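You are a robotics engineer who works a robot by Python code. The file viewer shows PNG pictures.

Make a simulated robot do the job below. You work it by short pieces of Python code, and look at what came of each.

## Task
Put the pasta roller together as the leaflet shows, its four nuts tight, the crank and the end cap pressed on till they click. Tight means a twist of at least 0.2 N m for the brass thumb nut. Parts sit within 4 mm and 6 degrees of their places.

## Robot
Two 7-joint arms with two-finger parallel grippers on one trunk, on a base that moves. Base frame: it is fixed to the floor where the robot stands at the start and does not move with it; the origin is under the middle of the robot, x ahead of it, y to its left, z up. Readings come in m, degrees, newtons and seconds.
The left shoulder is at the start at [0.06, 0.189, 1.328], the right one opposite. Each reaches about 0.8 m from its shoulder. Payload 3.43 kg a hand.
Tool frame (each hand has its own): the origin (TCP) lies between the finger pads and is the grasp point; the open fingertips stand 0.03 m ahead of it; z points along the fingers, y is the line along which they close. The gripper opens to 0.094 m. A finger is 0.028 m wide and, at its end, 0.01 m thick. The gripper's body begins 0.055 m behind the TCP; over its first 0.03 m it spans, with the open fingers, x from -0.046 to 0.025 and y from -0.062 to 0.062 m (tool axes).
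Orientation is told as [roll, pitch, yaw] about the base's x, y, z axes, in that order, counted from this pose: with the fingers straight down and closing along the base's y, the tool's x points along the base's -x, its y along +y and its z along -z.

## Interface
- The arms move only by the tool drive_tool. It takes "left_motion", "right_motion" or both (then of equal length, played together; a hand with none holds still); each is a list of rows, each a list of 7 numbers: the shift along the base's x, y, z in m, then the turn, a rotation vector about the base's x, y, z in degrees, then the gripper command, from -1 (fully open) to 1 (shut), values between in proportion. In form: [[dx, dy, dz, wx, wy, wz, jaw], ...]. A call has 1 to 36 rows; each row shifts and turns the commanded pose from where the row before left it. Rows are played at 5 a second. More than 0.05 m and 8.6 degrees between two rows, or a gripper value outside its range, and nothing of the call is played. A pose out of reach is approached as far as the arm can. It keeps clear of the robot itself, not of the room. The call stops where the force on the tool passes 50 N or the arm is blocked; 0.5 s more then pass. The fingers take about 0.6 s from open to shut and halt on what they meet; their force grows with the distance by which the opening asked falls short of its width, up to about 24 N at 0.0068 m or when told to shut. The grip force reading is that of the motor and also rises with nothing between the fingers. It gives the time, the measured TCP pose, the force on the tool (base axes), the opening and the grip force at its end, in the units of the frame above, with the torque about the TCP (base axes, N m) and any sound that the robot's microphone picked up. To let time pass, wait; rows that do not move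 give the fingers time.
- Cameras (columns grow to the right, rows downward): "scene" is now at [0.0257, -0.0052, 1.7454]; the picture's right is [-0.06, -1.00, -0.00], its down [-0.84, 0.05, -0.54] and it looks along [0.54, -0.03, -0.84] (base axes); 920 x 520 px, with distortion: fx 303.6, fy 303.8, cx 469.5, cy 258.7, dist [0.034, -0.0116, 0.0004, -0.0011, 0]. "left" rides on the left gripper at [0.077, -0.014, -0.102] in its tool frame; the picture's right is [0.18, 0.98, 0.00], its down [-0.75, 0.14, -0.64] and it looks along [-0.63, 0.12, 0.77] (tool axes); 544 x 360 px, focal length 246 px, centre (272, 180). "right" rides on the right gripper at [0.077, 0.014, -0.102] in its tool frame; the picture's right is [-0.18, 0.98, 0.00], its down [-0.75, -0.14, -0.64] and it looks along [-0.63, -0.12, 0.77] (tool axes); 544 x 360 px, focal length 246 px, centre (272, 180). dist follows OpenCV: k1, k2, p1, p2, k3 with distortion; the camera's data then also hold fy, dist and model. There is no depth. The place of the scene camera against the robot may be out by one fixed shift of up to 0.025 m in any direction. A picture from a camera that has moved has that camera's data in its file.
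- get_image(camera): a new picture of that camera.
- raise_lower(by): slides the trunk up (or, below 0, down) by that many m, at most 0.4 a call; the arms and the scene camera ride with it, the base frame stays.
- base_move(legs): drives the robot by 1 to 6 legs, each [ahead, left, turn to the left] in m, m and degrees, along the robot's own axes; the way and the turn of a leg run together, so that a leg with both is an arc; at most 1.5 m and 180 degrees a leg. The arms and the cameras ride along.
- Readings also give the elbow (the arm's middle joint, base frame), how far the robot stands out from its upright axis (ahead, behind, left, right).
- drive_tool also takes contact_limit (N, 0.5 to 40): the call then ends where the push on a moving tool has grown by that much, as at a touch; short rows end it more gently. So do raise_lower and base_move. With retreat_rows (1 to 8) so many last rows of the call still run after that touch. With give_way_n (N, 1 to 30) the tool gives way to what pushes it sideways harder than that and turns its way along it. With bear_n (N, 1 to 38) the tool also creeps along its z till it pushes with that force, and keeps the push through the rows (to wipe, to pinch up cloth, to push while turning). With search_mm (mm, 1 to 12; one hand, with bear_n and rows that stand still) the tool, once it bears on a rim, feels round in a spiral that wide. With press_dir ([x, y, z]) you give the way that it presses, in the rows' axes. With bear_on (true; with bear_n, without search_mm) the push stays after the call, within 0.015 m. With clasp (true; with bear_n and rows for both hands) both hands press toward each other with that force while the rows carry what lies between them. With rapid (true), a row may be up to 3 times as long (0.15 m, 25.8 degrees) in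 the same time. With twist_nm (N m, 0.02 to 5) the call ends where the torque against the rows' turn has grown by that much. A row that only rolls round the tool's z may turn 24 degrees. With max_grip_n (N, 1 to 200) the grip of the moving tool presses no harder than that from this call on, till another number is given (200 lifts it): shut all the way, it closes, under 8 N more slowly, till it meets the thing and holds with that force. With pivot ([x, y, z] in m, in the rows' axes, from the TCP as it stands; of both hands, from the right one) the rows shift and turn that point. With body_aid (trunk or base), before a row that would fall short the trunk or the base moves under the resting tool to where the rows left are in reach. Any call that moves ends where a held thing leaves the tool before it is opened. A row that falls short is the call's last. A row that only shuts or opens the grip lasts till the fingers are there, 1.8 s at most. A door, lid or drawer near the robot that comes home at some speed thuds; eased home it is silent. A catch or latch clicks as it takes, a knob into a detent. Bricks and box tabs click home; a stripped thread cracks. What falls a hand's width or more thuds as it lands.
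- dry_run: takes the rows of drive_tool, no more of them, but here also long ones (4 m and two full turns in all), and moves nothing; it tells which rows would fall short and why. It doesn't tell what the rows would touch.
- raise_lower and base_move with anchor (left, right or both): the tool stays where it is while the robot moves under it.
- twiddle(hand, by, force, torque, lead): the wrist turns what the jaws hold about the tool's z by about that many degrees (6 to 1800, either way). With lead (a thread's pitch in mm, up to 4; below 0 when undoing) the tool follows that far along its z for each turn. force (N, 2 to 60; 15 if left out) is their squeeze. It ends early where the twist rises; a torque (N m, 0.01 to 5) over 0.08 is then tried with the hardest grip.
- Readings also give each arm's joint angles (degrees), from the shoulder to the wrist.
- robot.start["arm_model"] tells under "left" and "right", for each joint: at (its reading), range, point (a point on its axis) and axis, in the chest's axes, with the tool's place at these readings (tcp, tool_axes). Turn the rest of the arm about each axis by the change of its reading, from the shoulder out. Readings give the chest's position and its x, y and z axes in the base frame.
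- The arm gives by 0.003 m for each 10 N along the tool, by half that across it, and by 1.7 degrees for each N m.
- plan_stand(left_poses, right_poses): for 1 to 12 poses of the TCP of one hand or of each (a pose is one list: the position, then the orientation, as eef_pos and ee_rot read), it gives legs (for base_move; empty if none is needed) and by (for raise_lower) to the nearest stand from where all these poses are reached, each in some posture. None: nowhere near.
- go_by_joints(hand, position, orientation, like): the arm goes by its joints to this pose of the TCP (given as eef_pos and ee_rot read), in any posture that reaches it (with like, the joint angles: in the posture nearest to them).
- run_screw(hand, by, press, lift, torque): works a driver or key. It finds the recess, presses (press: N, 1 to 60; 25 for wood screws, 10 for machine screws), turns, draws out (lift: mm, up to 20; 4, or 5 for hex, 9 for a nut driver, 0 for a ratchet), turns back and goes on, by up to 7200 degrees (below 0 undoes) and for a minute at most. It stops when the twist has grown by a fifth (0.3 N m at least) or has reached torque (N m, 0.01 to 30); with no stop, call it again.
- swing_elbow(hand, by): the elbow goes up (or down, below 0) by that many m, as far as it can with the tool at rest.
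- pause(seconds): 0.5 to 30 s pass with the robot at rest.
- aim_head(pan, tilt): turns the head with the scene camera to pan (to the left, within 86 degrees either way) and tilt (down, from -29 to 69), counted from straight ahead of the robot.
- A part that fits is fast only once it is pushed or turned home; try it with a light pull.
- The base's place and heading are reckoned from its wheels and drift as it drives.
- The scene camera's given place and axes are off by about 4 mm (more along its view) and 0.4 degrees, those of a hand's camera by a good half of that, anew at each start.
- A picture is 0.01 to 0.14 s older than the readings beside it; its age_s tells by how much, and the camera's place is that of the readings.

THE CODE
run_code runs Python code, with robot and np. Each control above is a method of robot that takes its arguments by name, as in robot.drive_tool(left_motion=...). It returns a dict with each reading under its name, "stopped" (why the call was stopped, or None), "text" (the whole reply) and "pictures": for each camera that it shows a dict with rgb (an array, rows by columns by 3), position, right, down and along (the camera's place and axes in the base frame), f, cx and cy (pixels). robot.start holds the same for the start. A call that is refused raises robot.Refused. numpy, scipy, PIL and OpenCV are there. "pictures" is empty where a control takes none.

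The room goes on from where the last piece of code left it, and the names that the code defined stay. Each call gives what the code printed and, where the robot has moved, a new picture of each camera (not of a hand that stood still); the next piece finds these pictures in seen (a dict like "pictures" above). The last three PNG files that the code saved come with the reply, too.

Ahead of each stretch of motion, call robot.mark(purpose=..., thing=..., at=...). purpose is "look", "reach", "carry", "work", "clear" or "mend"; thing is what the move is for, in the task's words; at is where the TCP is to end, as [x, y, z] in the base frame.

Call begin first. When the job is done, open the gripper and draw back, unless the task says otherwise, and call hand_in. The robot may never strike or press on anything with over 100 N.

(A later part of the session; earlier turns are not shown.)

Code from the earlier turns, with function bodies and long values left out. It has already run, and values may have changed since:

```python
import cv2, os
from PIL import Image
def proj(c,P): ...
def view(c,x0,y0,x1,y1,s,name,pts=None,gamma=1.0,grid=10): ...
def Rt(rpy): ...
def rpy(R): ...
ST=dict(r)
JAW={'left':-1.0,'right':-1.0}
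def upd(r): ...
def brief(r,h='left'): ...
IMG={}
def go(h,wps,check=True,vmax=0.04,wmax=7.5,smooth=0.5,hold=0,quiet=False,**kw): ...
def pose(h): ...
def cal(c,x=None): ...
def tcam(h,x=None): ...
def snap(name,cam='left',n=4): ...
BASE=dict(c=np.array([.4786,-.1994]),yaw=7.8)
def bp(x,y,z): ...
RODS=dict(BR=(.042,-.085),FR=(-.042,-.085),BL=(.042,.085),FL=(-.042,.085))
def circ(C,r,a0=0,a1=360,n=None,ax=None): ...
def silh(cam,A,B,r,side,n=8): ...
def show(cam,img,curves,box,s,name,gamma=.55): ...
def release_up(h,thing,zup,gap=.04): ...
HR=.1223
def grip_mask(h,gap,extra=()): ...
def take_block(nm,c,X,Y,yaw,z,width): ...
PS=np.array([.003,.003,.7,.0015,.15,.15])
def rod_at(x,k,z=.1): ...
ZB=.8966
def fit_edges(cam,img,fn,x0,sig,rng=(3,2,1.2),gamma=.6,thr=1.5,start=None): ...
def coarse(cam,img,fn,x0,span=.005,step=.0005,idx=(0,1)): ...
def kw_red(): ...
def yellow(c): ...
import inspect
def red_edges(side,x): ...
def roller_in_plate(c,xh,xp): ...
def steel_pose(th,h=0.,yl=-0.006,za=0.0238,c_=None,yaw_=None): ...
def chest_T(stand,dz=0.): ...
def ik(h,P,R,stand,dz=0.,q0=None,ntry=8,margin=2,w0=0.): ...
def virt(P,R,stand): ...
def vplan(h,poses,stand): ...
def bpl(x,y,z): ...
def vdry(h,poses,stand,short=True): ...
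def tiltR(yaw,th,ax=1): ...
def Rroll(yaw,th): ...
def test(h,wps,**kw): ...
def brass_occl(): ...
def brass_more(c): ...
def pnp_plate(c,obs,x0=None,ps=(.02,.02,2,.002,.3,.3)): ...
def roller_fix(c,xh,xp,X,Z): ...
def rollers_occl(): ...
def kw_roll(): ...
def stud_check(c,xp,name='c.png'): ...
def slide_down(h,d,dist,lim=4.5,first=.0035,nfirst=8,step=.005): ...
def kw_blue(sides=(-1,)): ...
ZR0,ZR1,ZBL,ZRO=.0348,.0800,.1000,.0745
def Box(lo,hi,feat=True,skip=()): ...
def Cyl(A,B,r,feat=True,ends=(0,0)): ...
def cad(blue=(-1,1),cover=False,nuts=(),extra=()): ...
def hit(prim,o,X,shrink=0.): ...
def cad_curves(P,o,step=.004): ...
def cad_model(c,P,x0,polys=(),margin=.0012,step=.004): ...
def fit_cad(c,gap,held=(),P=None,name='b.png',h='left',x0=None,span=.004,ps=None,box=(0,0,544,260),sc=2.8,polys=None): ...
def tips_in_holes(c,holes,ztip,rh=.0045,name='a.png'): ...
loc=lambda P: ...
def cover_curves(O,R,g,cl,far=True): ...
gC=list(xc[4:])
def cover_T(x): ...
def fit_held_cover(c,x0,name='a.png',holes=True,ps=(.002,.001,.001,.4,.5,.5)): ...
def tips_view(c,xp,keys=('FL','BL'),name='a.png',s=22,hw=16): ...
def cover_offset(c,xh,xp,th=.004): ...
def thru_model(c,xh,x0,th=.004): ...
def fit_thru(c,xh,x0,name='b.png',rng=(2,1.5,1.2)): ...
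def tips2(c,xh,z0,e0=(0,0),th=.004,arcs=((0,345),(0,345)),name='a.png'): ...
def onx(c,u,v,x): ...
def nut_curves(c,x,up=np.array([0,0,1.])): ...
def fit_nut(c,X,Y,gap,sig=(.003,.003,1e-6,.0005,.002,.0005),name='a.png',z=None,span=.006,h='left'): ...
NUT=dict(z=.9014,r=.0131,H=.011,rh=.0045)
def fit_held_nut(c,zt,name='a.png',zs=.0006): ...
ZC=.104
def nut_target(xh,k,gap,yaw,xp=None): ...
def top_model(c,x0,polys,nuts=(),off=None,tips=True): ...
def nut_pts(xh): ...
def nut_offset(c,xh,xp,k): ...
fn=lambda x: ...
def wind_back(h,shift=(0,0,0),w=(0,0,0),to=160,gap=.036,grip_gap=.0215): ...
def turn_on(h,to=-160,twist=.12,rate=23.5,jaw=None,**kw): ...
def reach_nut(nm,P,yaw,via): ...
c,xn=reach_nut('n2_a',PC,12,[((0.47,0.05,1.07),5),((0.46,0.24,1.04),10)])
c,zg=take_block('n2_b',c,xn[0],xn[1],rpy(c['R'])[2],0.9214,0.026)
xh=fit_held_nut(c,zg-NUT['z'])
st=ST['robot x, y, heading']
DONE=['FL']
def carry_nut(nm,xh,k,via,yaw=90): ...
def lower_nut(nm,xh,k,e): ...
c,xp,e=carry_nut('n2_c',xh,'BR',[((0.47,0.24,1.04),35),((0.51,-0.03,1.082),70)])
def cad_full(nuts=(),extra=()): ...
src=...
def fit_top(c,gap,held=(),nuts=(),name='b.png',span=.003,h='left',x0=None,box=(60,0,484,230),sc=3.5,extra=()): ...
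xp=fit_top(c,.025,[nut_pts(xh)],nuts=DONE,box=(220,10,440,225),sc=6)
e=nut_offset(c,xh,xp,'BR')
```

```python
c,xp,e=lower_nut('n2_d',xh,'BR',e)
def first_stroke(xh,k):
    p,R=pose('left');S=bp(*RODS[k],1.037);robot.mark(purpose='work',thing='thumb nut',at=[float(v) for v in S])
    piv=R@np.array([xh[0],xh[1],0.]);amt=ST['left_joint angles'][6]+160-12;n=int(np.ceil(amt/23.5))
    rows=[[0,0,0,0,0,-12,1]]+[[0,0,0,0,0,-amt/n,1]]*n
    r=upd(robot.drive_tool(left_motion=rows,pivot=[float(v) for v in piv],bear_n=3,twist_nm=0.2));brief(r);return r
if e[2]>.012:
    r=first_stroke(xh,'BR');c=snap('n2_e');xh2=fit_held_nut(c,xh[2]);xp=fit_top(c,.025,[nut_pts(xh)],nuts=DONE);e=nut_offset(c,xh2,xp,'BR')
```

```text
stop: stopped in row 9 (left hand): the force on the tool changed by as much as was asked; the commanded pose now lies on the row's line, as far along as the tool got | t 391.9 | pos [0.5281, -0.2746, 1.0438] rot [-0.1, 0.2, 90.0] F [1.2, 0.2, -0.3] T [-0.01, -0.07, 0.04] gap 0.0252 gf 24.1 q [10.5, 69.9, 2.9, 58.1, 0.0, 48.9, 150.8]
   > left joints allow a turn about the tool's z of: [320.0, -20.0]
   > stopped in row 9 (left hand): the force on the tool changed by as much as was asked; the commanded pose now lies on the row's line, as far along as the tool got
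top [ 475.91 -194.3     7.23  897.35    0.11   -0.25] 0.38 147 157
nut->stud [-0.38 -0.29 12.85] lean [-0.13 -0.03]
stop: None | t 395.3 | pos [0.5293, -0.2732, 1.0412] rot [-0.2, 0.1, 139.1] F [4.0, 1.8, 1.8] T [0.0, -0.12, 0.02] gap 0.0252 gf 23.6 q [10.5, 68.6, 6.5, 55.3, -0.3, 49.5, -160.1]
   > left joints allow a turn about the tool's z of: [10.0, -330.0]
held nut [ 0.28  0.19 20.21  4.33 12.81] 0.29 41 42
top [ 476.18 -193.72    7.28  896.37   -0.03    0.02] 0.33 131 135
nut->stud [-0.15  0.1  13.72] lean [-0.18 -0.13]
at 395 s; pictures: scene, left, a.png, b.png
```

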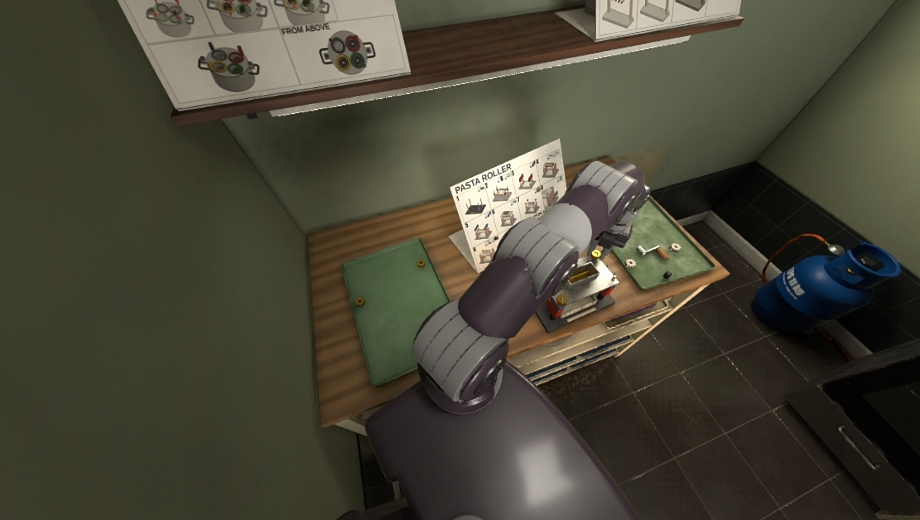

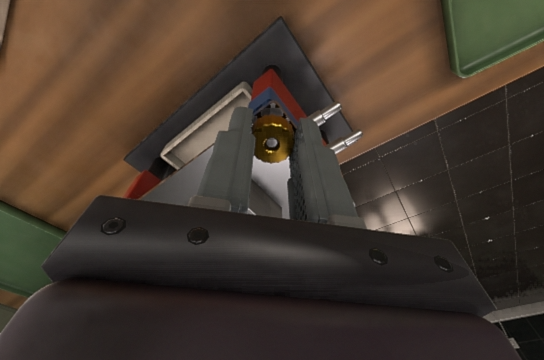

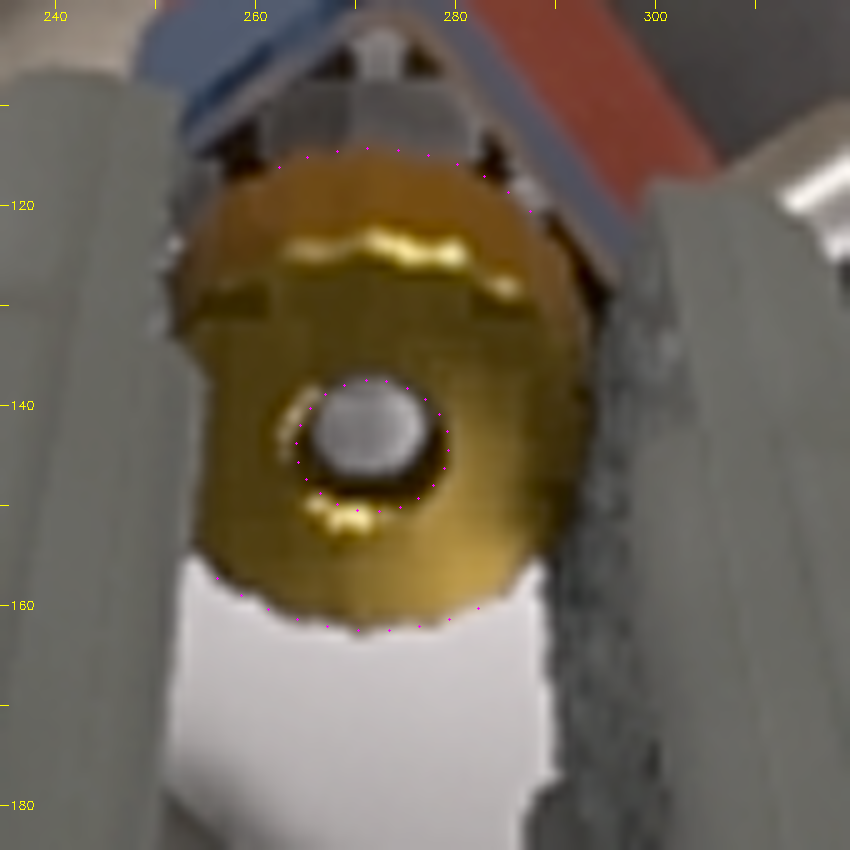

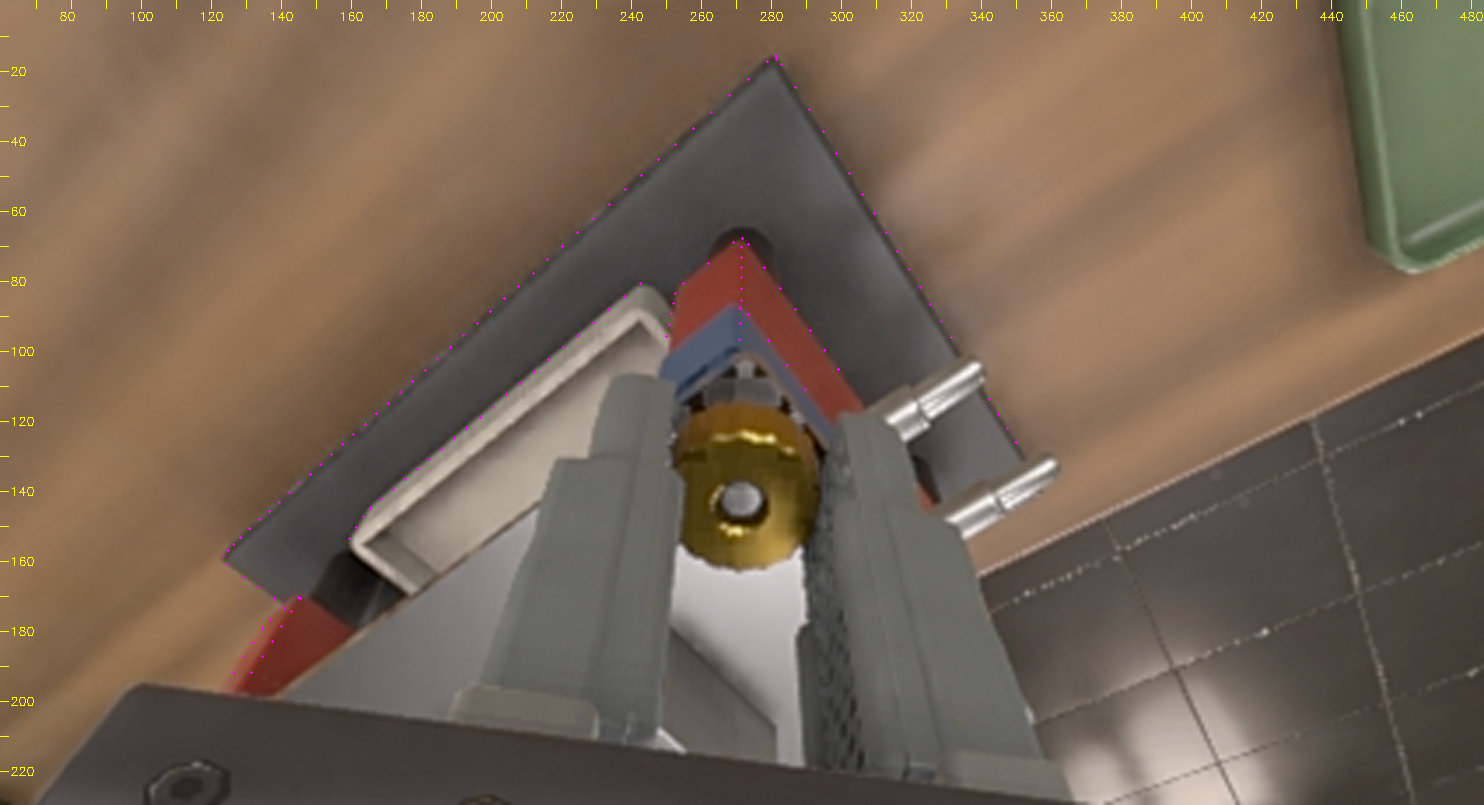

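```python
def run_down(xh,nmax=5):
    tot=0
    for i in range(nmax):
        F=np.array(ST['left_contact_force']);p,R=pose('left')
        sh=np.clip(F[:2]*.00015,-.0008,.0008)+((R@np.array([xh[0],xh[1],0]))[:2] if i==0 else 0)
        wind_back('left',(sh[0],sh[1],-.0004 if i==0 else float(np.clip(-.0009+F[2]*.0002,-.0016,0))))
        j0=ST['left_joint angles'][6];r=turn_on('left');tot+=j0-ST['left_joint angles'][6]
        if r['stopped']: print('twist rose after',round(tot));return True
    print('no stop after',tot);return False
def tighten(first=12):
    if ST['left_joint angles'][6]<-150: wind_back('left',to=-100)
    r=upd(robot.drive_tool(left_motion=[[0,0,0,0,0,0,1]]+[[0,0,0,0,0,-first/3,1]]*3));JAW['left']=1;brief(r);return r['left_wrist_torque'][2]
if run_down(xh2): tq=tighten();print(tq)
c=snap('n2_f');view(c,225,50,335,180,8,'a.png',gamma=.7)
```

```text
stop: None | t 400.4 | pos [0.5283, -0.2743, 1.0414] rot [-0.1, 0.2, 99.2] F [-0.2, 1.7, 2.3] T [0.06, 0.02, -0.01] gap 0.0252 gf 12.2 q [10.6, 67.5, 9.3, 53.4, 0.0, 49.6, 159.8]
   > left joints allow a turn about the tool's z of: [330.0, -10.0]
stop: None | t 403.6 | pos [0.5291, -0.2723, 1.0394] rot [0.0, 0.0, 139.5] F [-0.3, 3.3, 0.4] T [0.15, -0.03, -0.03] gap 0.0252 gf 11.2 q [10.7, 67.1, 10.9, 51.8, 0.0, 50.1, -160.0]
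   > left joints allow a turn about the tool's z of: [10.0, -330.0]
stop: None | t 407.8 | pos [0.5286, -0.2724, 1.0391] rot [0.0, 0.0, 99.4] F [-0.9, 0.4, -0.2] T [0.0, 0.01, 0.04] gap 0.0247 gf 9.5 q [10.6, 68.8, 7.5, 54.4, 0.1, 49.3, 160.0]
   > left joints allow a turn about the tool's z of: [330.0, -10.0]
stop: None | t 411.1 | pos [0.5285, -0.2715, 1.0389] rot [0.1, -0.2, 139.0] F [-3.0, 3.3, 0.3] T [0.08, 0.03, 0.04] gap 0.0238 gf 7.9 q [10.7, 67.9, 9.9, 52.7, 0.1, 49.7, -160.5]
   > left joints allow a turn about the tool's z of: [10.0, -330.0]
stop: None | t 415.3 | pos [0.5288, -0.2719, 1.039] rot [0.1, 0.5, 99.7] F [1.7, -0.3, -0.3] T [0.03, -0.08, -0.01] gap 0.0242 gf 9.3 q [10.7, 66.6, 11.8, 52.1, 0.3, 49.0, 160.0]
   > left joints allow a turn about the tool's z of: [330.0, -10.0]
stop: None | t 418.7 | pos [0.5284, -0.2723, 1.0388] rot [-0.2, 0.3, 139.8] F [-0.8, 1.7, -0.9] T [0.01, 0.01, -0.01] gap 0.0234 gf 8.0 q [10.5, 66.6, 12.8, 51.0, -0.2, 49.4, -159.4]
   > left joints allow a turn about the tool's z of: [10.0, -330.0]
stop: None | t 422.7 | pos [0.5284, -0.2725, 1.0384] rot [-0.1, 0.2, 99.3] F [1.7, 0.3, -0.8] T [0.02, -0.01, -0.04] gap 0.0238 gf 9.5 q [10.5, 67.5, 10.4, 52.7, -0.1, 49.1, 160.0]
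   > left joints allow a turn about the tool's z of: [330.0, -10.0]
stop: stopped in row 10 (left hand): the torque grew by the amount asked; the commanded pose is now the measured one | t 425.0 | pos [0.5284, -0.2722, 1.0384] rot [0.1, 0.4, -76.7] F [2.1, 0.5, 0.1] T [0.0, -0.05, -0.05] gap 0.0237 gf 8.2 q [10.5, 67.6, 11.2, 51.4, -0.2, 50.1, -15.9]
   > left joints allow a turn about the tool's z of: [150.0, -180.0]
   > stopped in row 10 (left hand): the torque grew by the amount asked; the commanded pose is now the measured one
twist rose after 1136
stop: None | t 426.1 | pos [0.5283, -0.272, 1.0383] rot [0.2, 0.6, -88.4] F [2.5, 0.8, -0.2] T [0.0, -0.04, 0.28] gap 0.0232 gf 23.5 q [10.5, 67.4, 11.3, 51.5, -0.4, 50.0, -27.4]
   > left joints allow a turn about the tool's z of: [140.0, -200.0]
0.28
at 426 s; pictures: scene, left, a.png
```

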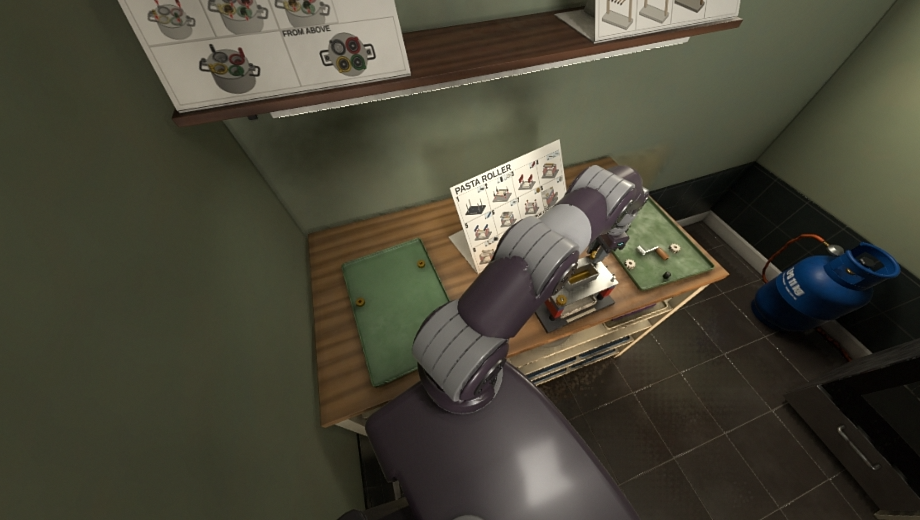

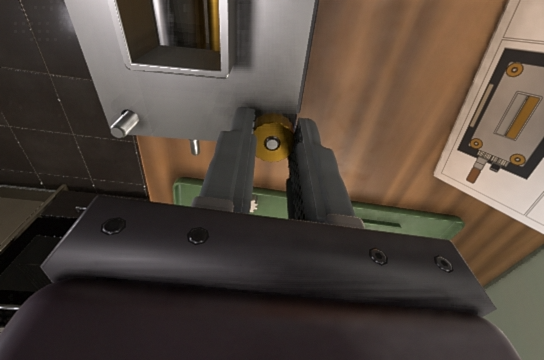

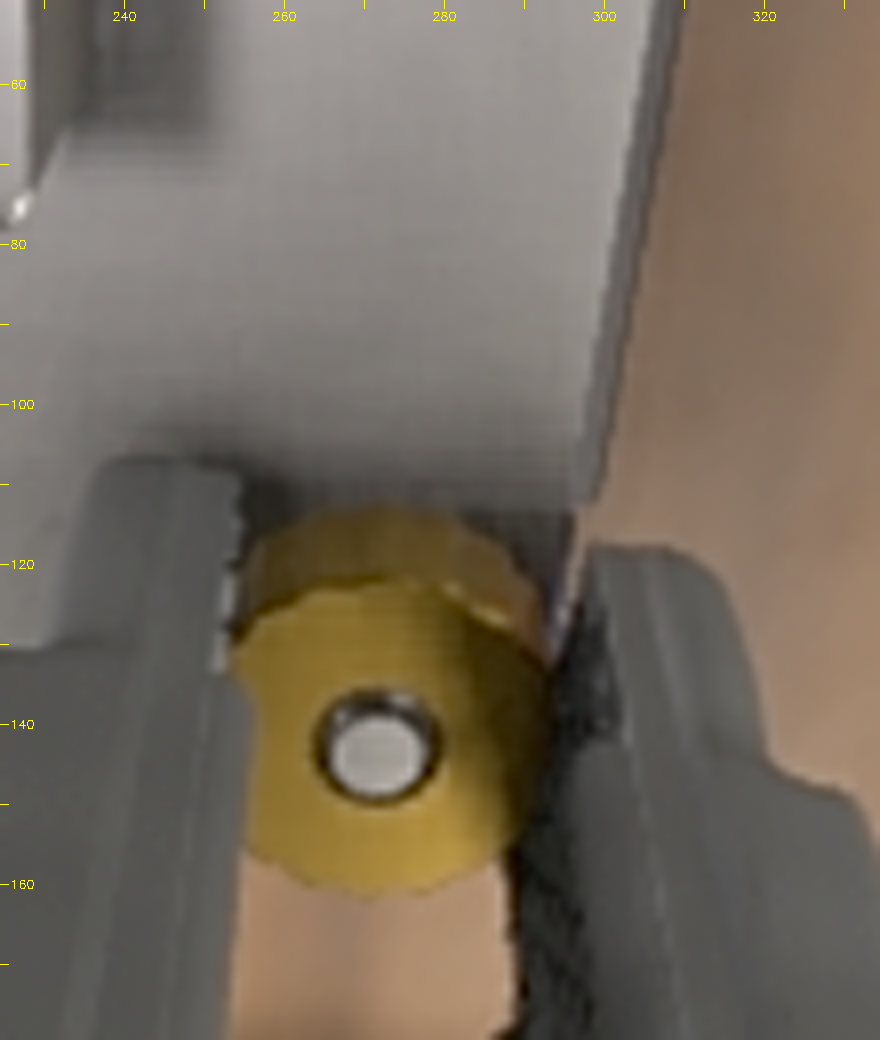

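```python
r=upd(robot.drive_tool(left_motion=[[0,0,0,0,0,-2.5,1]]*2));brief(r)
tq=r['left_wrist_torque'][2]
if tq>=0.27:
    DONE.append('BR')
    release_up('left','thumb nut',1.074,gap=.042)
    c=snap('n2_g');Image.fromarray(c['rgb']).resize((1088,720),Image.BICUBIC).save('b.png')
    PD=np.array([.7262,.2245,NUT['z']])
    c,xn=reach_nut('n3_a',PD,-81,[((0.54,-0.10,1.08),-88),((0.60,0.14,1.05),-84)])
```

```text
stop: None | t 427.3 | pos [0.5284, -0.2722, 1.0378] rot [0.1, 0.3, -93.5] F [4.2, 0.6, 0.7] T [-0.1, -0.04, 0.17] gap 0.0232 gf 22.6 q [10.5, 67.0, 11.6, 52.0, -0.3, 49.5, -32.7]
   > left joints allow a turn about the tool's z of: [140.0, -200.0]
at 427 s; pictures: scene, left
```

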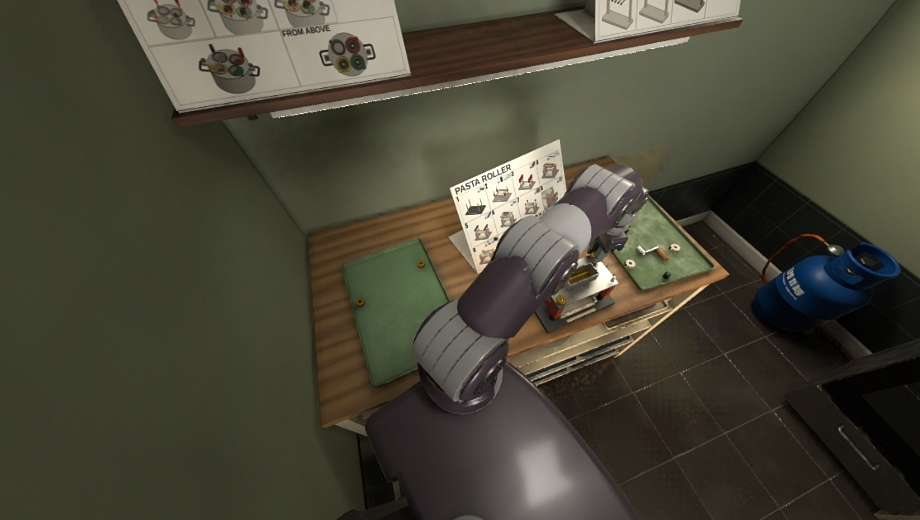

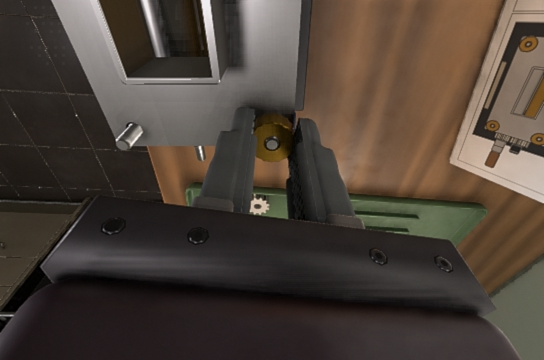

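```python
c=snap('n2_f2');c0=cal(IMG['n2_f'])
for cc in(c0,c): fit_top(cc,.0235,[nut_pts([0,0,.021])],nuts=['FL','BR'],name=None);print(rpy(cc['R']))
def nut_polar(cc,name=None,z=.0205):
    tc=tcam('left');x=fit_held_nut(cc,z,name=None);A=np.radians(np.arange(-180,180,.5));Rr=np.linspace(.010,.0155,56)
    P=np.array([[x[0]+r_*np.cos(a),x[1]+r_*np.sin(a),x[2]] for r_ in Rr for a in A]);uv=proj(tc,P).reshape(len(Rr),len(A),2).astype(np.float32)
    im=cv2.remap(cc['rgb'],uv[...,0],uv[...,1],cv2.INTER_CUBIC);return (255*(im/255.)**.6).astype(np.uint8)
ims=[np.roll(nut_polar(cal(IMG[k])),0,1) for k in('n2_f','n2_f2','n1_g','n1_h','n1_i')]
ims=[np.hstack([a[:,600:],a[:,:120],a[:,240:480]]) for a in ims]
Image.fromarray(cv2.resize(np.vstack(ims),None,fx=3,fy=3,interpolation=cv2.INTER_CUBIC)).save('a.png')
```

```text
top [ 475.37 -191.21    6.96  896.94    0.2    -0.12] 0.28 70 70
[  0.137    0.4464 -88.3242]
top [ 474.96 -190.35    7.25  898.29    0.2    -0.33] 0.26 86 86
[  0.1487   0.1109 -93.4946]
held nut [ 1.01 -0.42 20.62  4.19 12.94] 0.39 40 42
held nut [ 0.92 -0.36 20.55  4.25 12.9 ] 0.44 42 42
held nut [ 1.5  -0.3  20.52  4.24 12.98] 0.38 41 42
held nut [ 1.61 -0.28 20.55  4.21 13.  ] 0.39 41 42
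held nut [ 1.63 -0.24 20.57  4.27 12.93] 0.38 42 42
at 427 s; pictures: a.png
```

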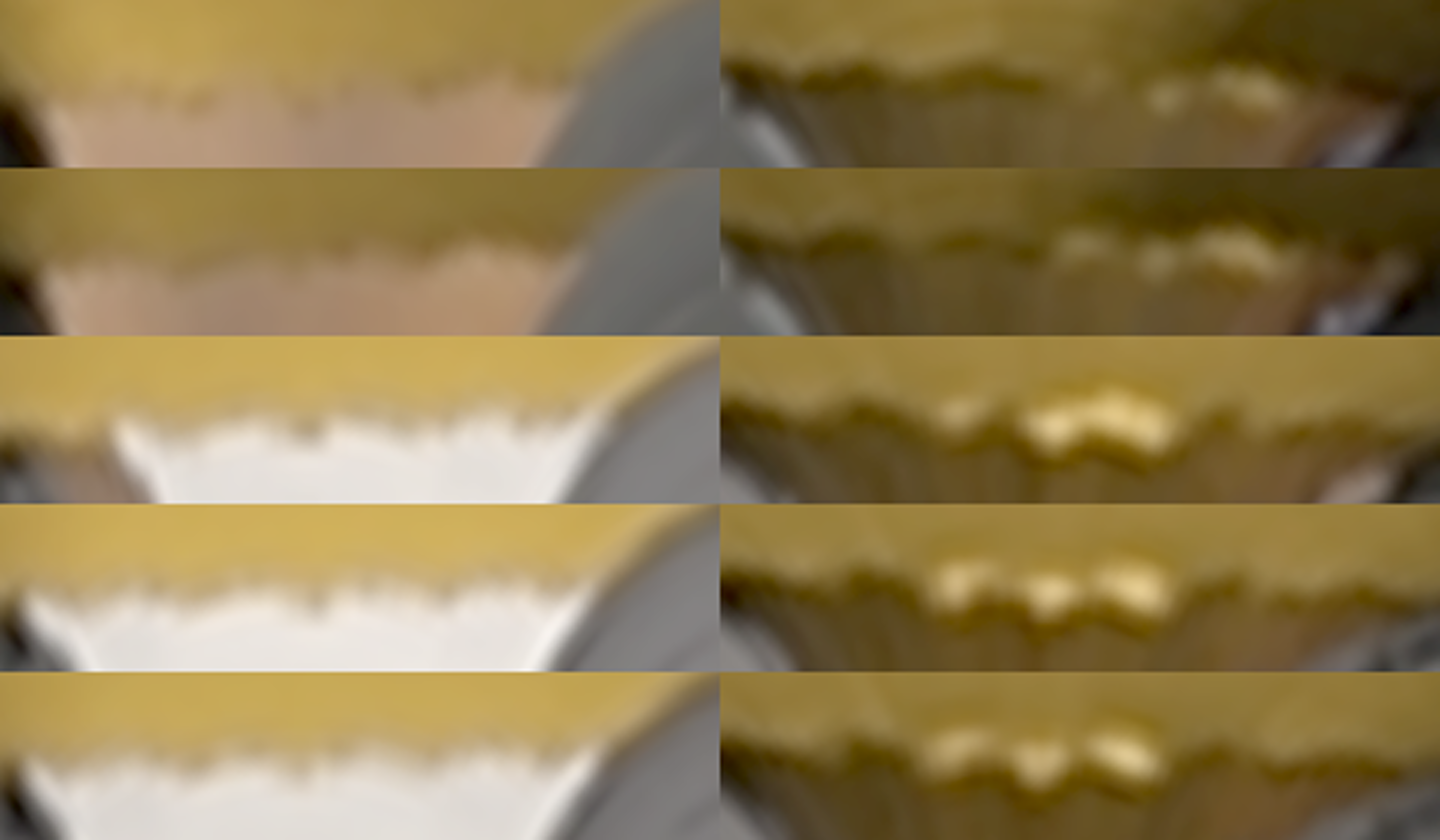

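```python
DONE.append('BR')
release_up('left','thumb nut',1.074,gap=.042)
c=snap('n2_g');fit_top(c,.042,nuts=DONE,name='b.png')
PD=np.array([.7262,.2245,NUT['z']])
c,xn=reach_nut('n3_a',PD,-81,[((0.54,-0.10,1.08),-88),((0.60,0.15,1.05),-84)])
```

```text
stop: None | t 429.0 | pos [0.5295, -0.2723, 1.0723] rot [0.1, 0.5, -93.6] F [-0.1, -0.2, -0.3] T [0.02, -0.01, 0.02] gap 0.0426 gf 0.0 q [10.5, 62.8, 11.1, 53.9, -0.4, 52.4, -32.8]
   > left joints allow a turn about the tool's z of: [140.0, -200.0]
top [ 474.74 -190.32    7.11  896.1     0.13   -0.26] 0.29 84 84
stop: None | t 433.1 | pos [0.7257, 0.2232, 0.9485] rot [0.0, -0.1, -81.6] F [0.3, -0.5, -0.2] T [0.03, -0.06, -0.03] gap 0.0432 gf 0.1 q [74.3, 62.7, 24.5, 63.8, 0.0, 28.9, -84.7]
   > left joints allow a turn about the tool's z of: [80.0, -250.0]
[0.726  0.2231 0.9489] [  0.0374  -0.0959 -81.5312]
nut [723.94 225.   901.4   12.77  11.45   4.55] 0.3 62 62
at 433 s; pictures: scene, left, b.png, a.png
```

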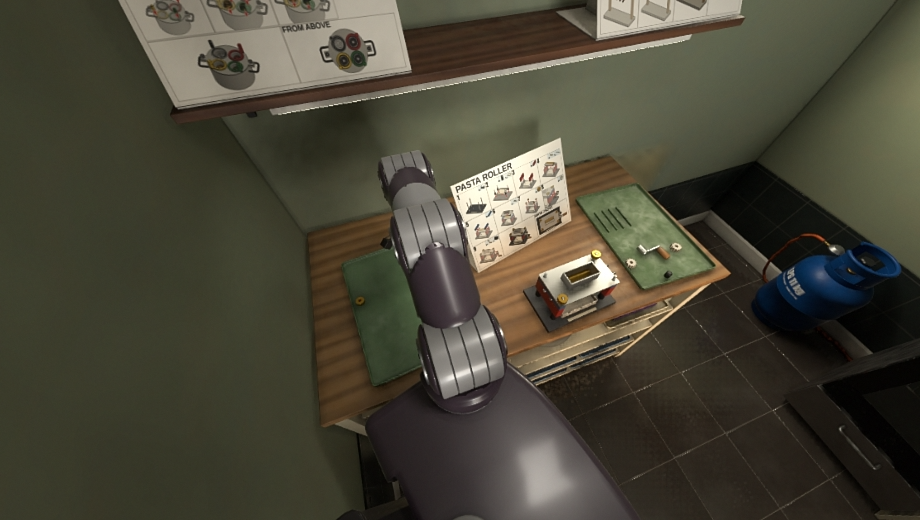

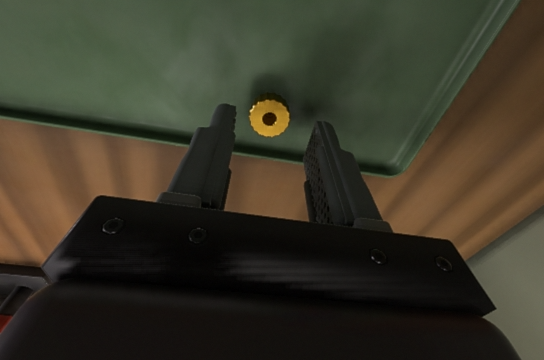

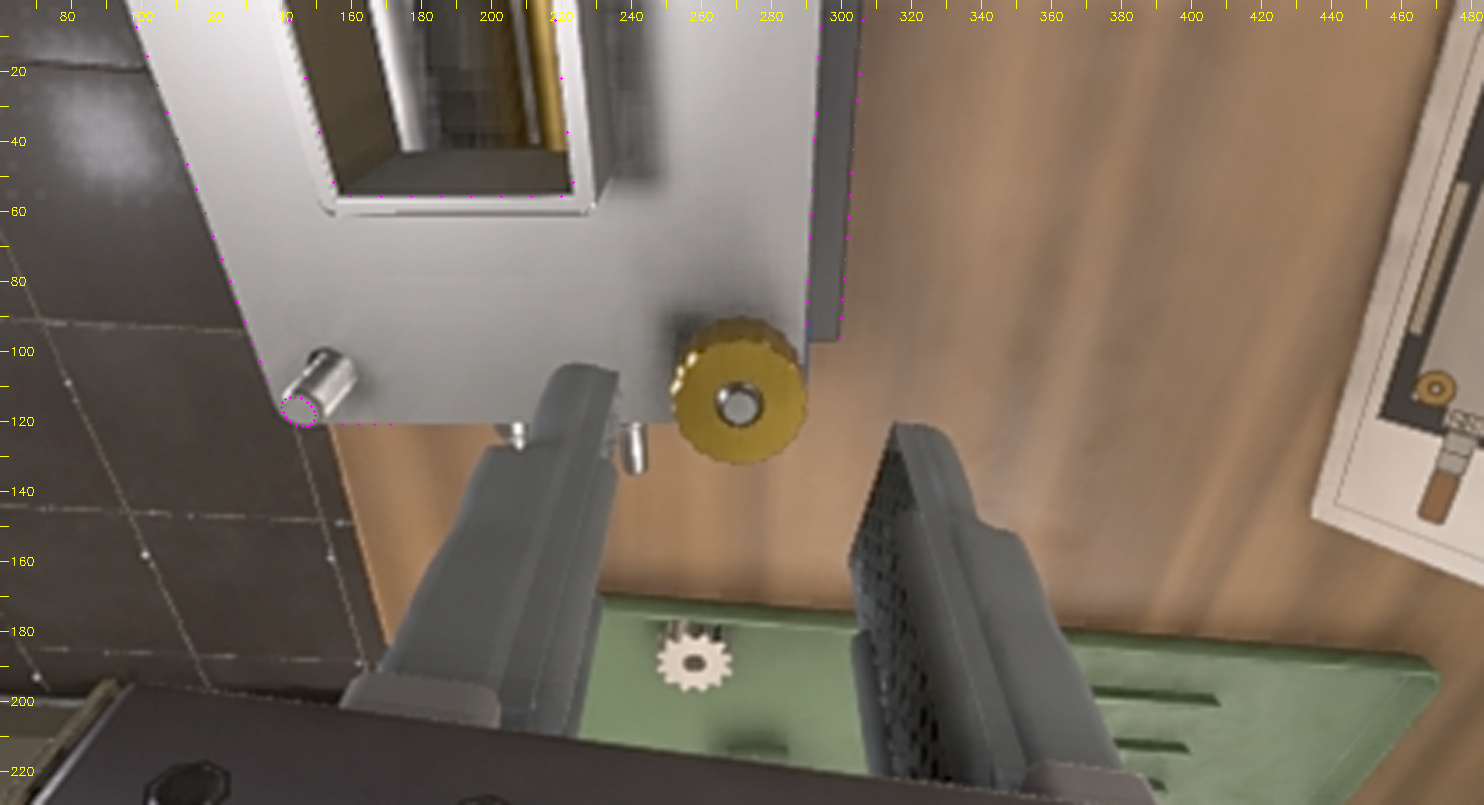

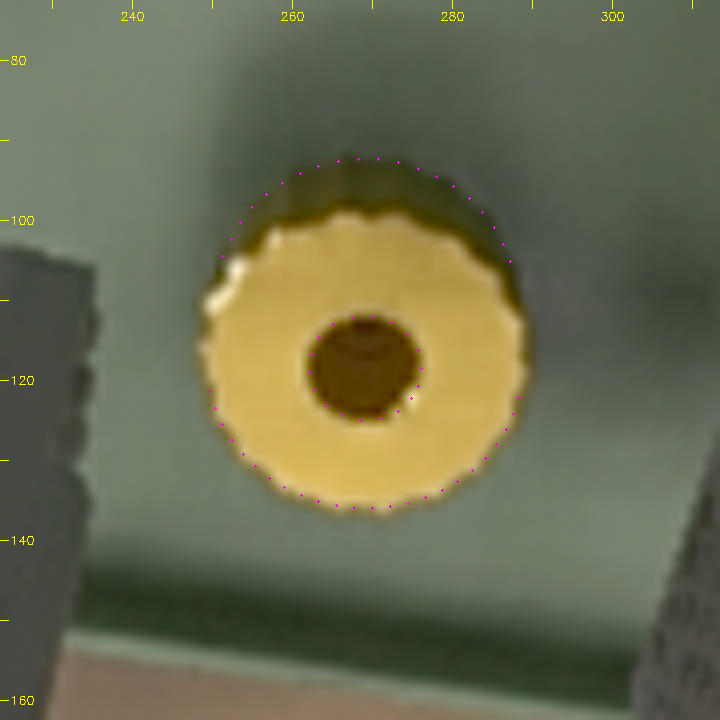

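```python
c,zg=take_block('n3_b',c,xn[0],xn[1],rpy(c['R'])[2],0.9214,0.026)
xh=fit_held_nut(c,zg-NUT['z'])
BASE['c']=np.array([.4748,-.1926])
assert abs(xh[0])<.003 and .0235<ST['left_finger_gap']<.027
c,xp,e=carry_nut('n3_c',xh,'FR',[((0.60,0.17,1.04),-48),((0.47,-0.07,1.082),0)],yaw=30)
```

```text
stop: None | t 434.5 | pos [0.7242, 0.2245, 0.9204] rot [-0.4, 0.2, -81.7] F [0.4, 0.1, -0.1] T [0.0, 0.0, -0.04] gap 0.025 gf 24.1 q [74.4, 67.6, 24.1, 60.4, -0.1, 28.1, -84.8]
   > left joints allow a turn about the tool's z of: [80.0, -250.0]
[0.7249 0.2239 0.9207] [ -0.2343  -0.0347 -81.5428]
held nut [ 1.56 -0.04 19.05  4.64 12.76] 0.15 42 42
stop: None | t 439.6 | pos [0.4445, -0.2829, 1.0631] rot [0.2, 0.1, 30.3] F [-0.5, 0.1, 0.0] T [0.03, -0.02, 0.01] gap 0.025 gf 24.5 q [2.0, 55.3, 17.4, 61.2, 0.2, 46.2, 99.3]
   > left joints allow a turn about the tool's z of: [270.0, -70.0]
[ 0.4443 -0.2805  1.0635] [ 0.3659 -0.0976 30.4424]
top [ 474.19 -192.02    7.34  895.58    0.16   -0.31] 0.51 189 191
nut->stud [ -0.18  -0.97 -11.01] lean [ 0.1  -0.36]
at 440 s; pictures: scene, left, a.png, b.png
```

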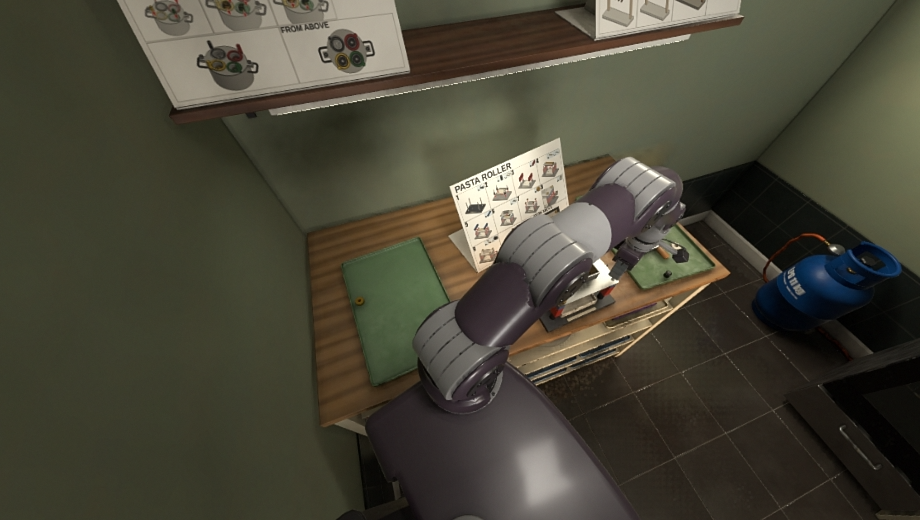

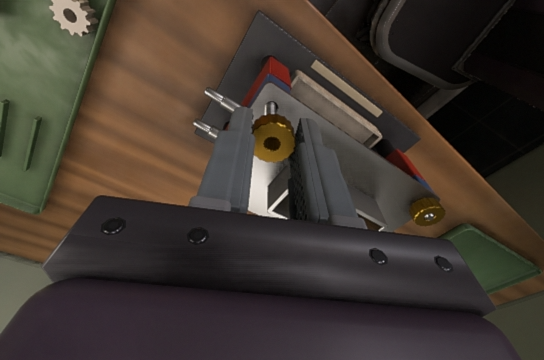

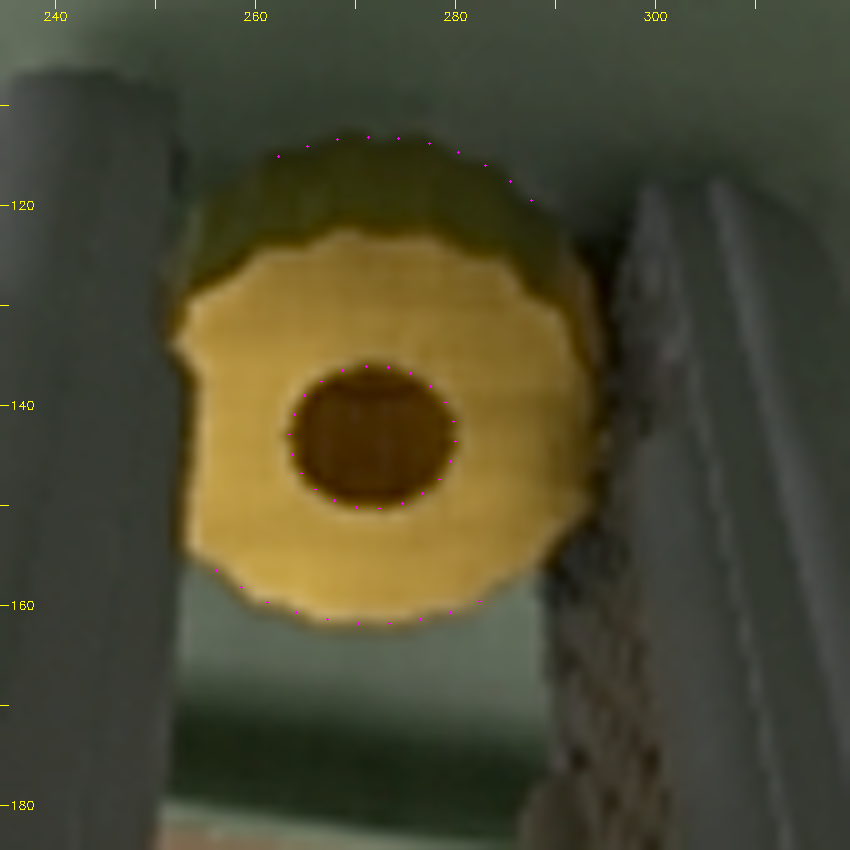

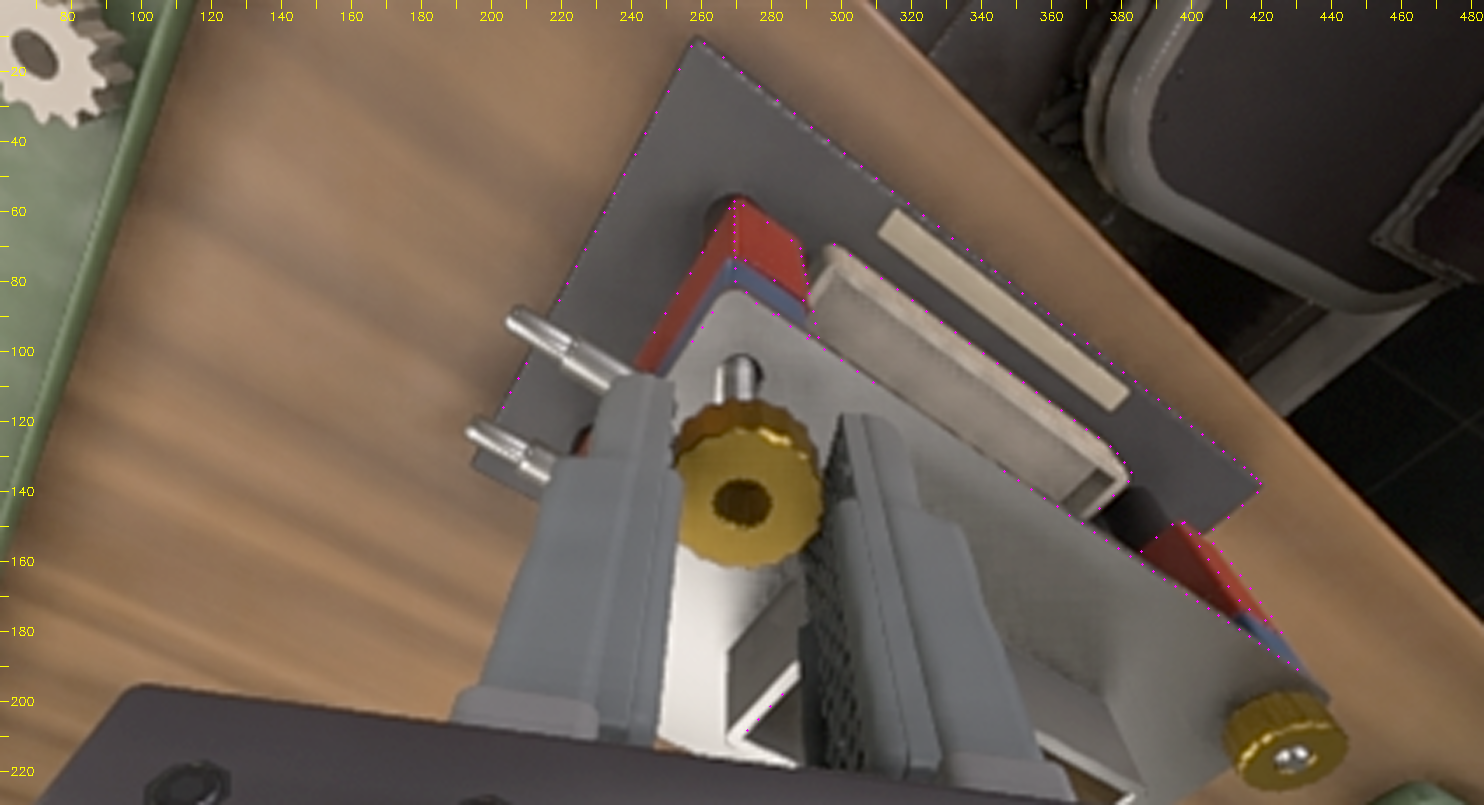

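```python
def stud_overlay(c,xp,k,name='a.png'):
    A=rod_at(xp,k,ZC);B=rod_at(xp,k,HR-.004);v=c['position']-A;az=np.degrees(np.arctan2(v[1],v[0]))
    show(c,c['rgb'],[silh(c,A,B,.0038,s,12) for s in(1,-1)]+[circ(A,.0038,az-90,az+90,10)],(250,88,294,125),22,name,gamma=.8)
stud_overlay(c,xp,'FR')
```

```text
at 440 s; pictures: a.png
```

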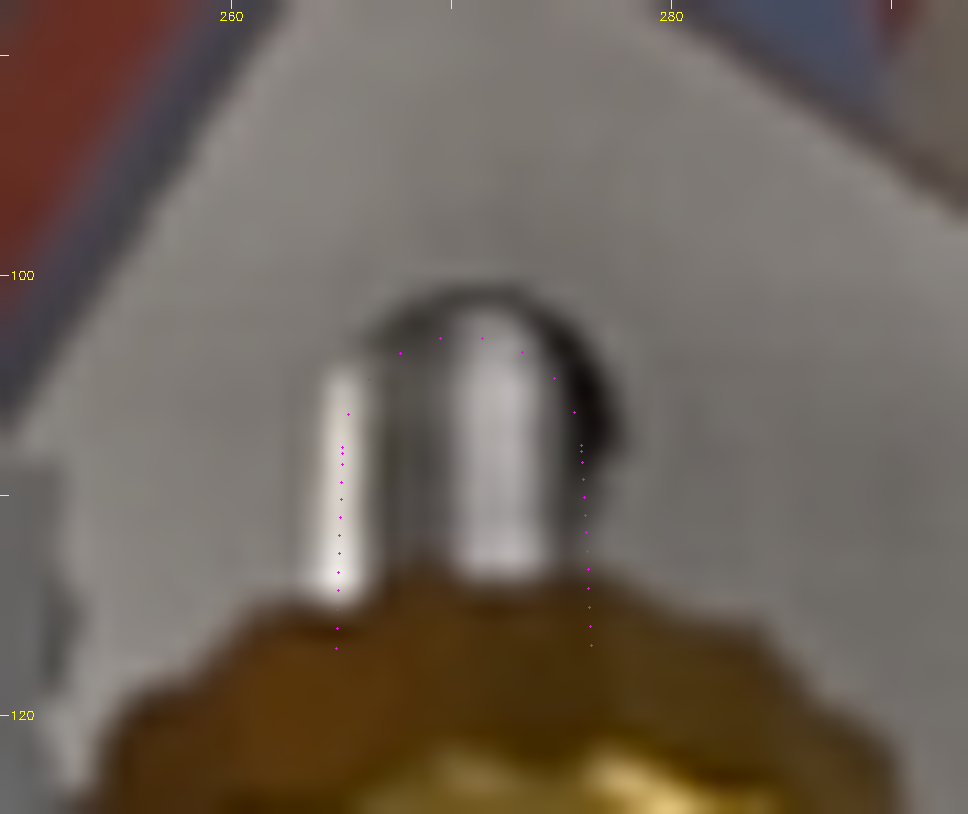

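```python
e=e+c['R']@np.array([.0002,-.0002,0])
c,xp,e=lower_nut('n3_d',xh,'FR',e)
if e[2]>.0115:
    r=first_stroke(xh,'FR');c=snap('n3_e');xh2=fit_held_nut(c,xh[2]);xp=fit_top(c,.025,[nut_pts(xh)],nuts=DONE);e=nut_offset(c,xh2,xp,'FR')
```

```text
stop: stopped in row 6 (left hand): the force on the tool changed by as much as was asked; the commanded pose now lies on the row's line, as far along as the tool got | t 441.3 | pos [0.4447, -0.2822, 1.055] rot [0.2, 0.1, 30.3] F [-0.8, -0.4, 0.5] T [-0.03, 0.0, 0.02] gap 0.025 gf 23.9 q [2.0, 56.5, 17.6, 60.6, 0.2, 45.5, 99.4]
   > left joints allow a turn about the tool's z of: [270.0, -70.0]
   > stopped in row 6 (left hand): the force on the tool changed by as much as was asked; the commanded pose now lies on the row's line, as far along as the tool got
top [ 474.98 -193.44    7.27  895.22    0.17   -0.15] 0.49 171 186
nut->stud [ 0.95 -0.3  -2.75] lean [ 0.03 -0.34]
at 441 s; pictures: scene, left, b.png
```

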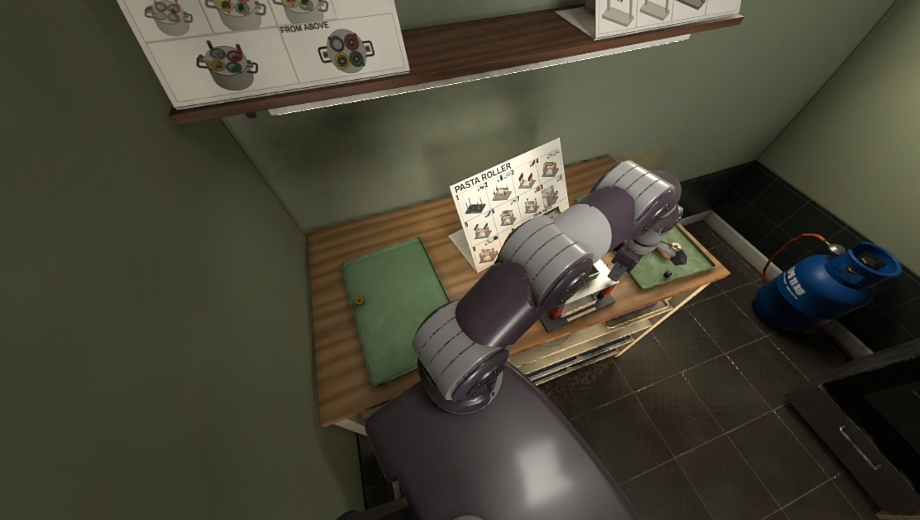

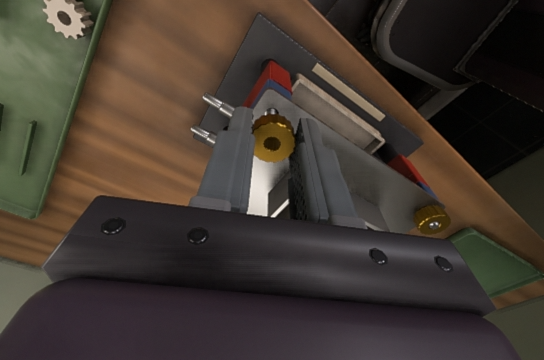

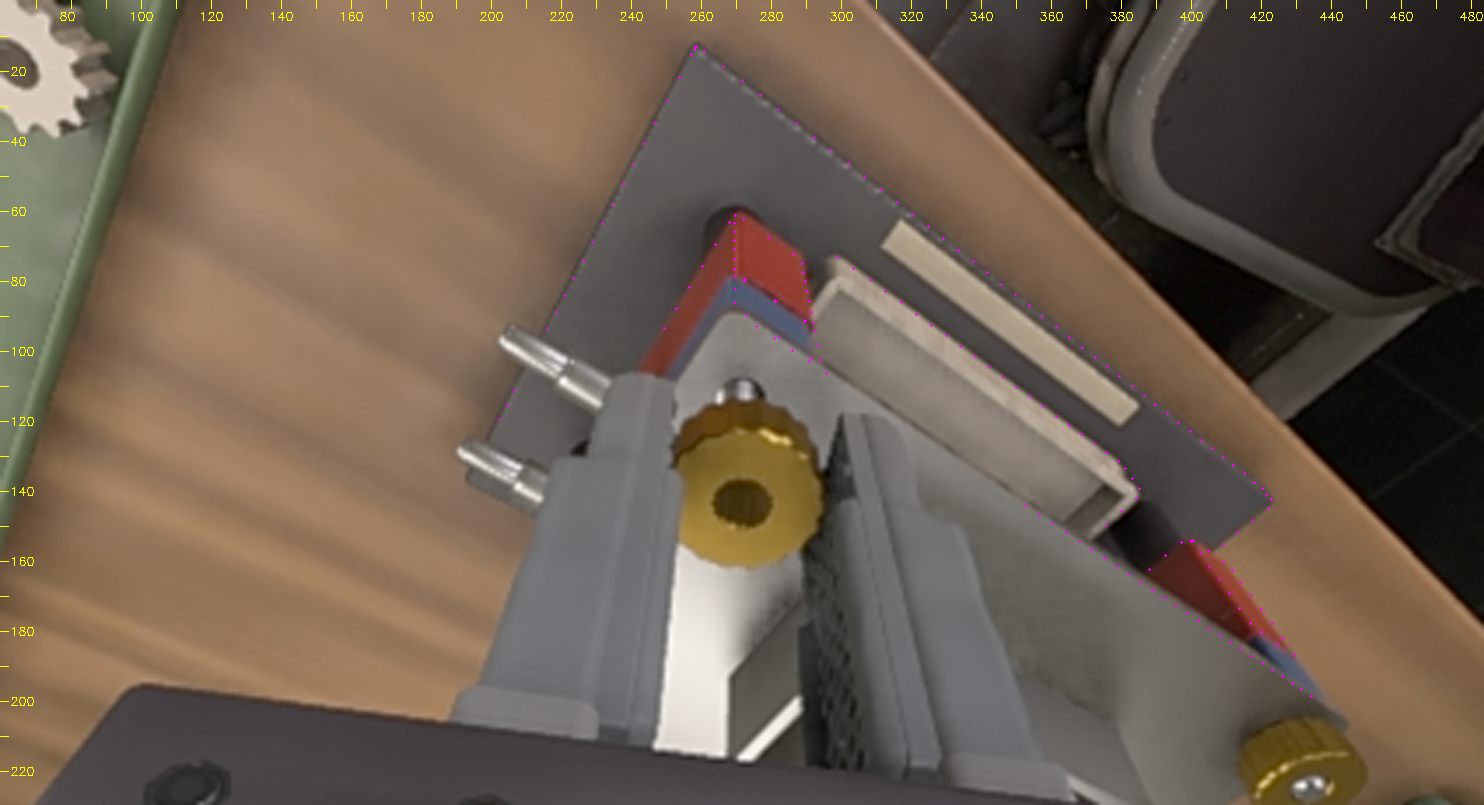

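```python
stud_overlay(c,xp,'FR');xh2=fit_held_nut(c,xh[2],name='c.png')
x2=fit_top(c,.025,[nut_pts(xh)],nuts=DONE,name=None,span=0,x0=np.r_[xp[:3]+[-.0006,-.0003,0],.8966,0,0]);nut_offset(c,xh2,x2,'FR');stud_overlay(c,x2,'FR','b.png')
```

```text
held nut [ 1.33 -0.   19.16  4.63 12.65] 0.3 42 42
top [ 475.04 -193.39    7.27  895.12    0.18   -0.15] 0.46 166 185
nut->stud [ 0.82 -0.4  -2.75] lean [ 0.03 -0.34]
at 441 s; pictures: a.png, c.png, b.png
```

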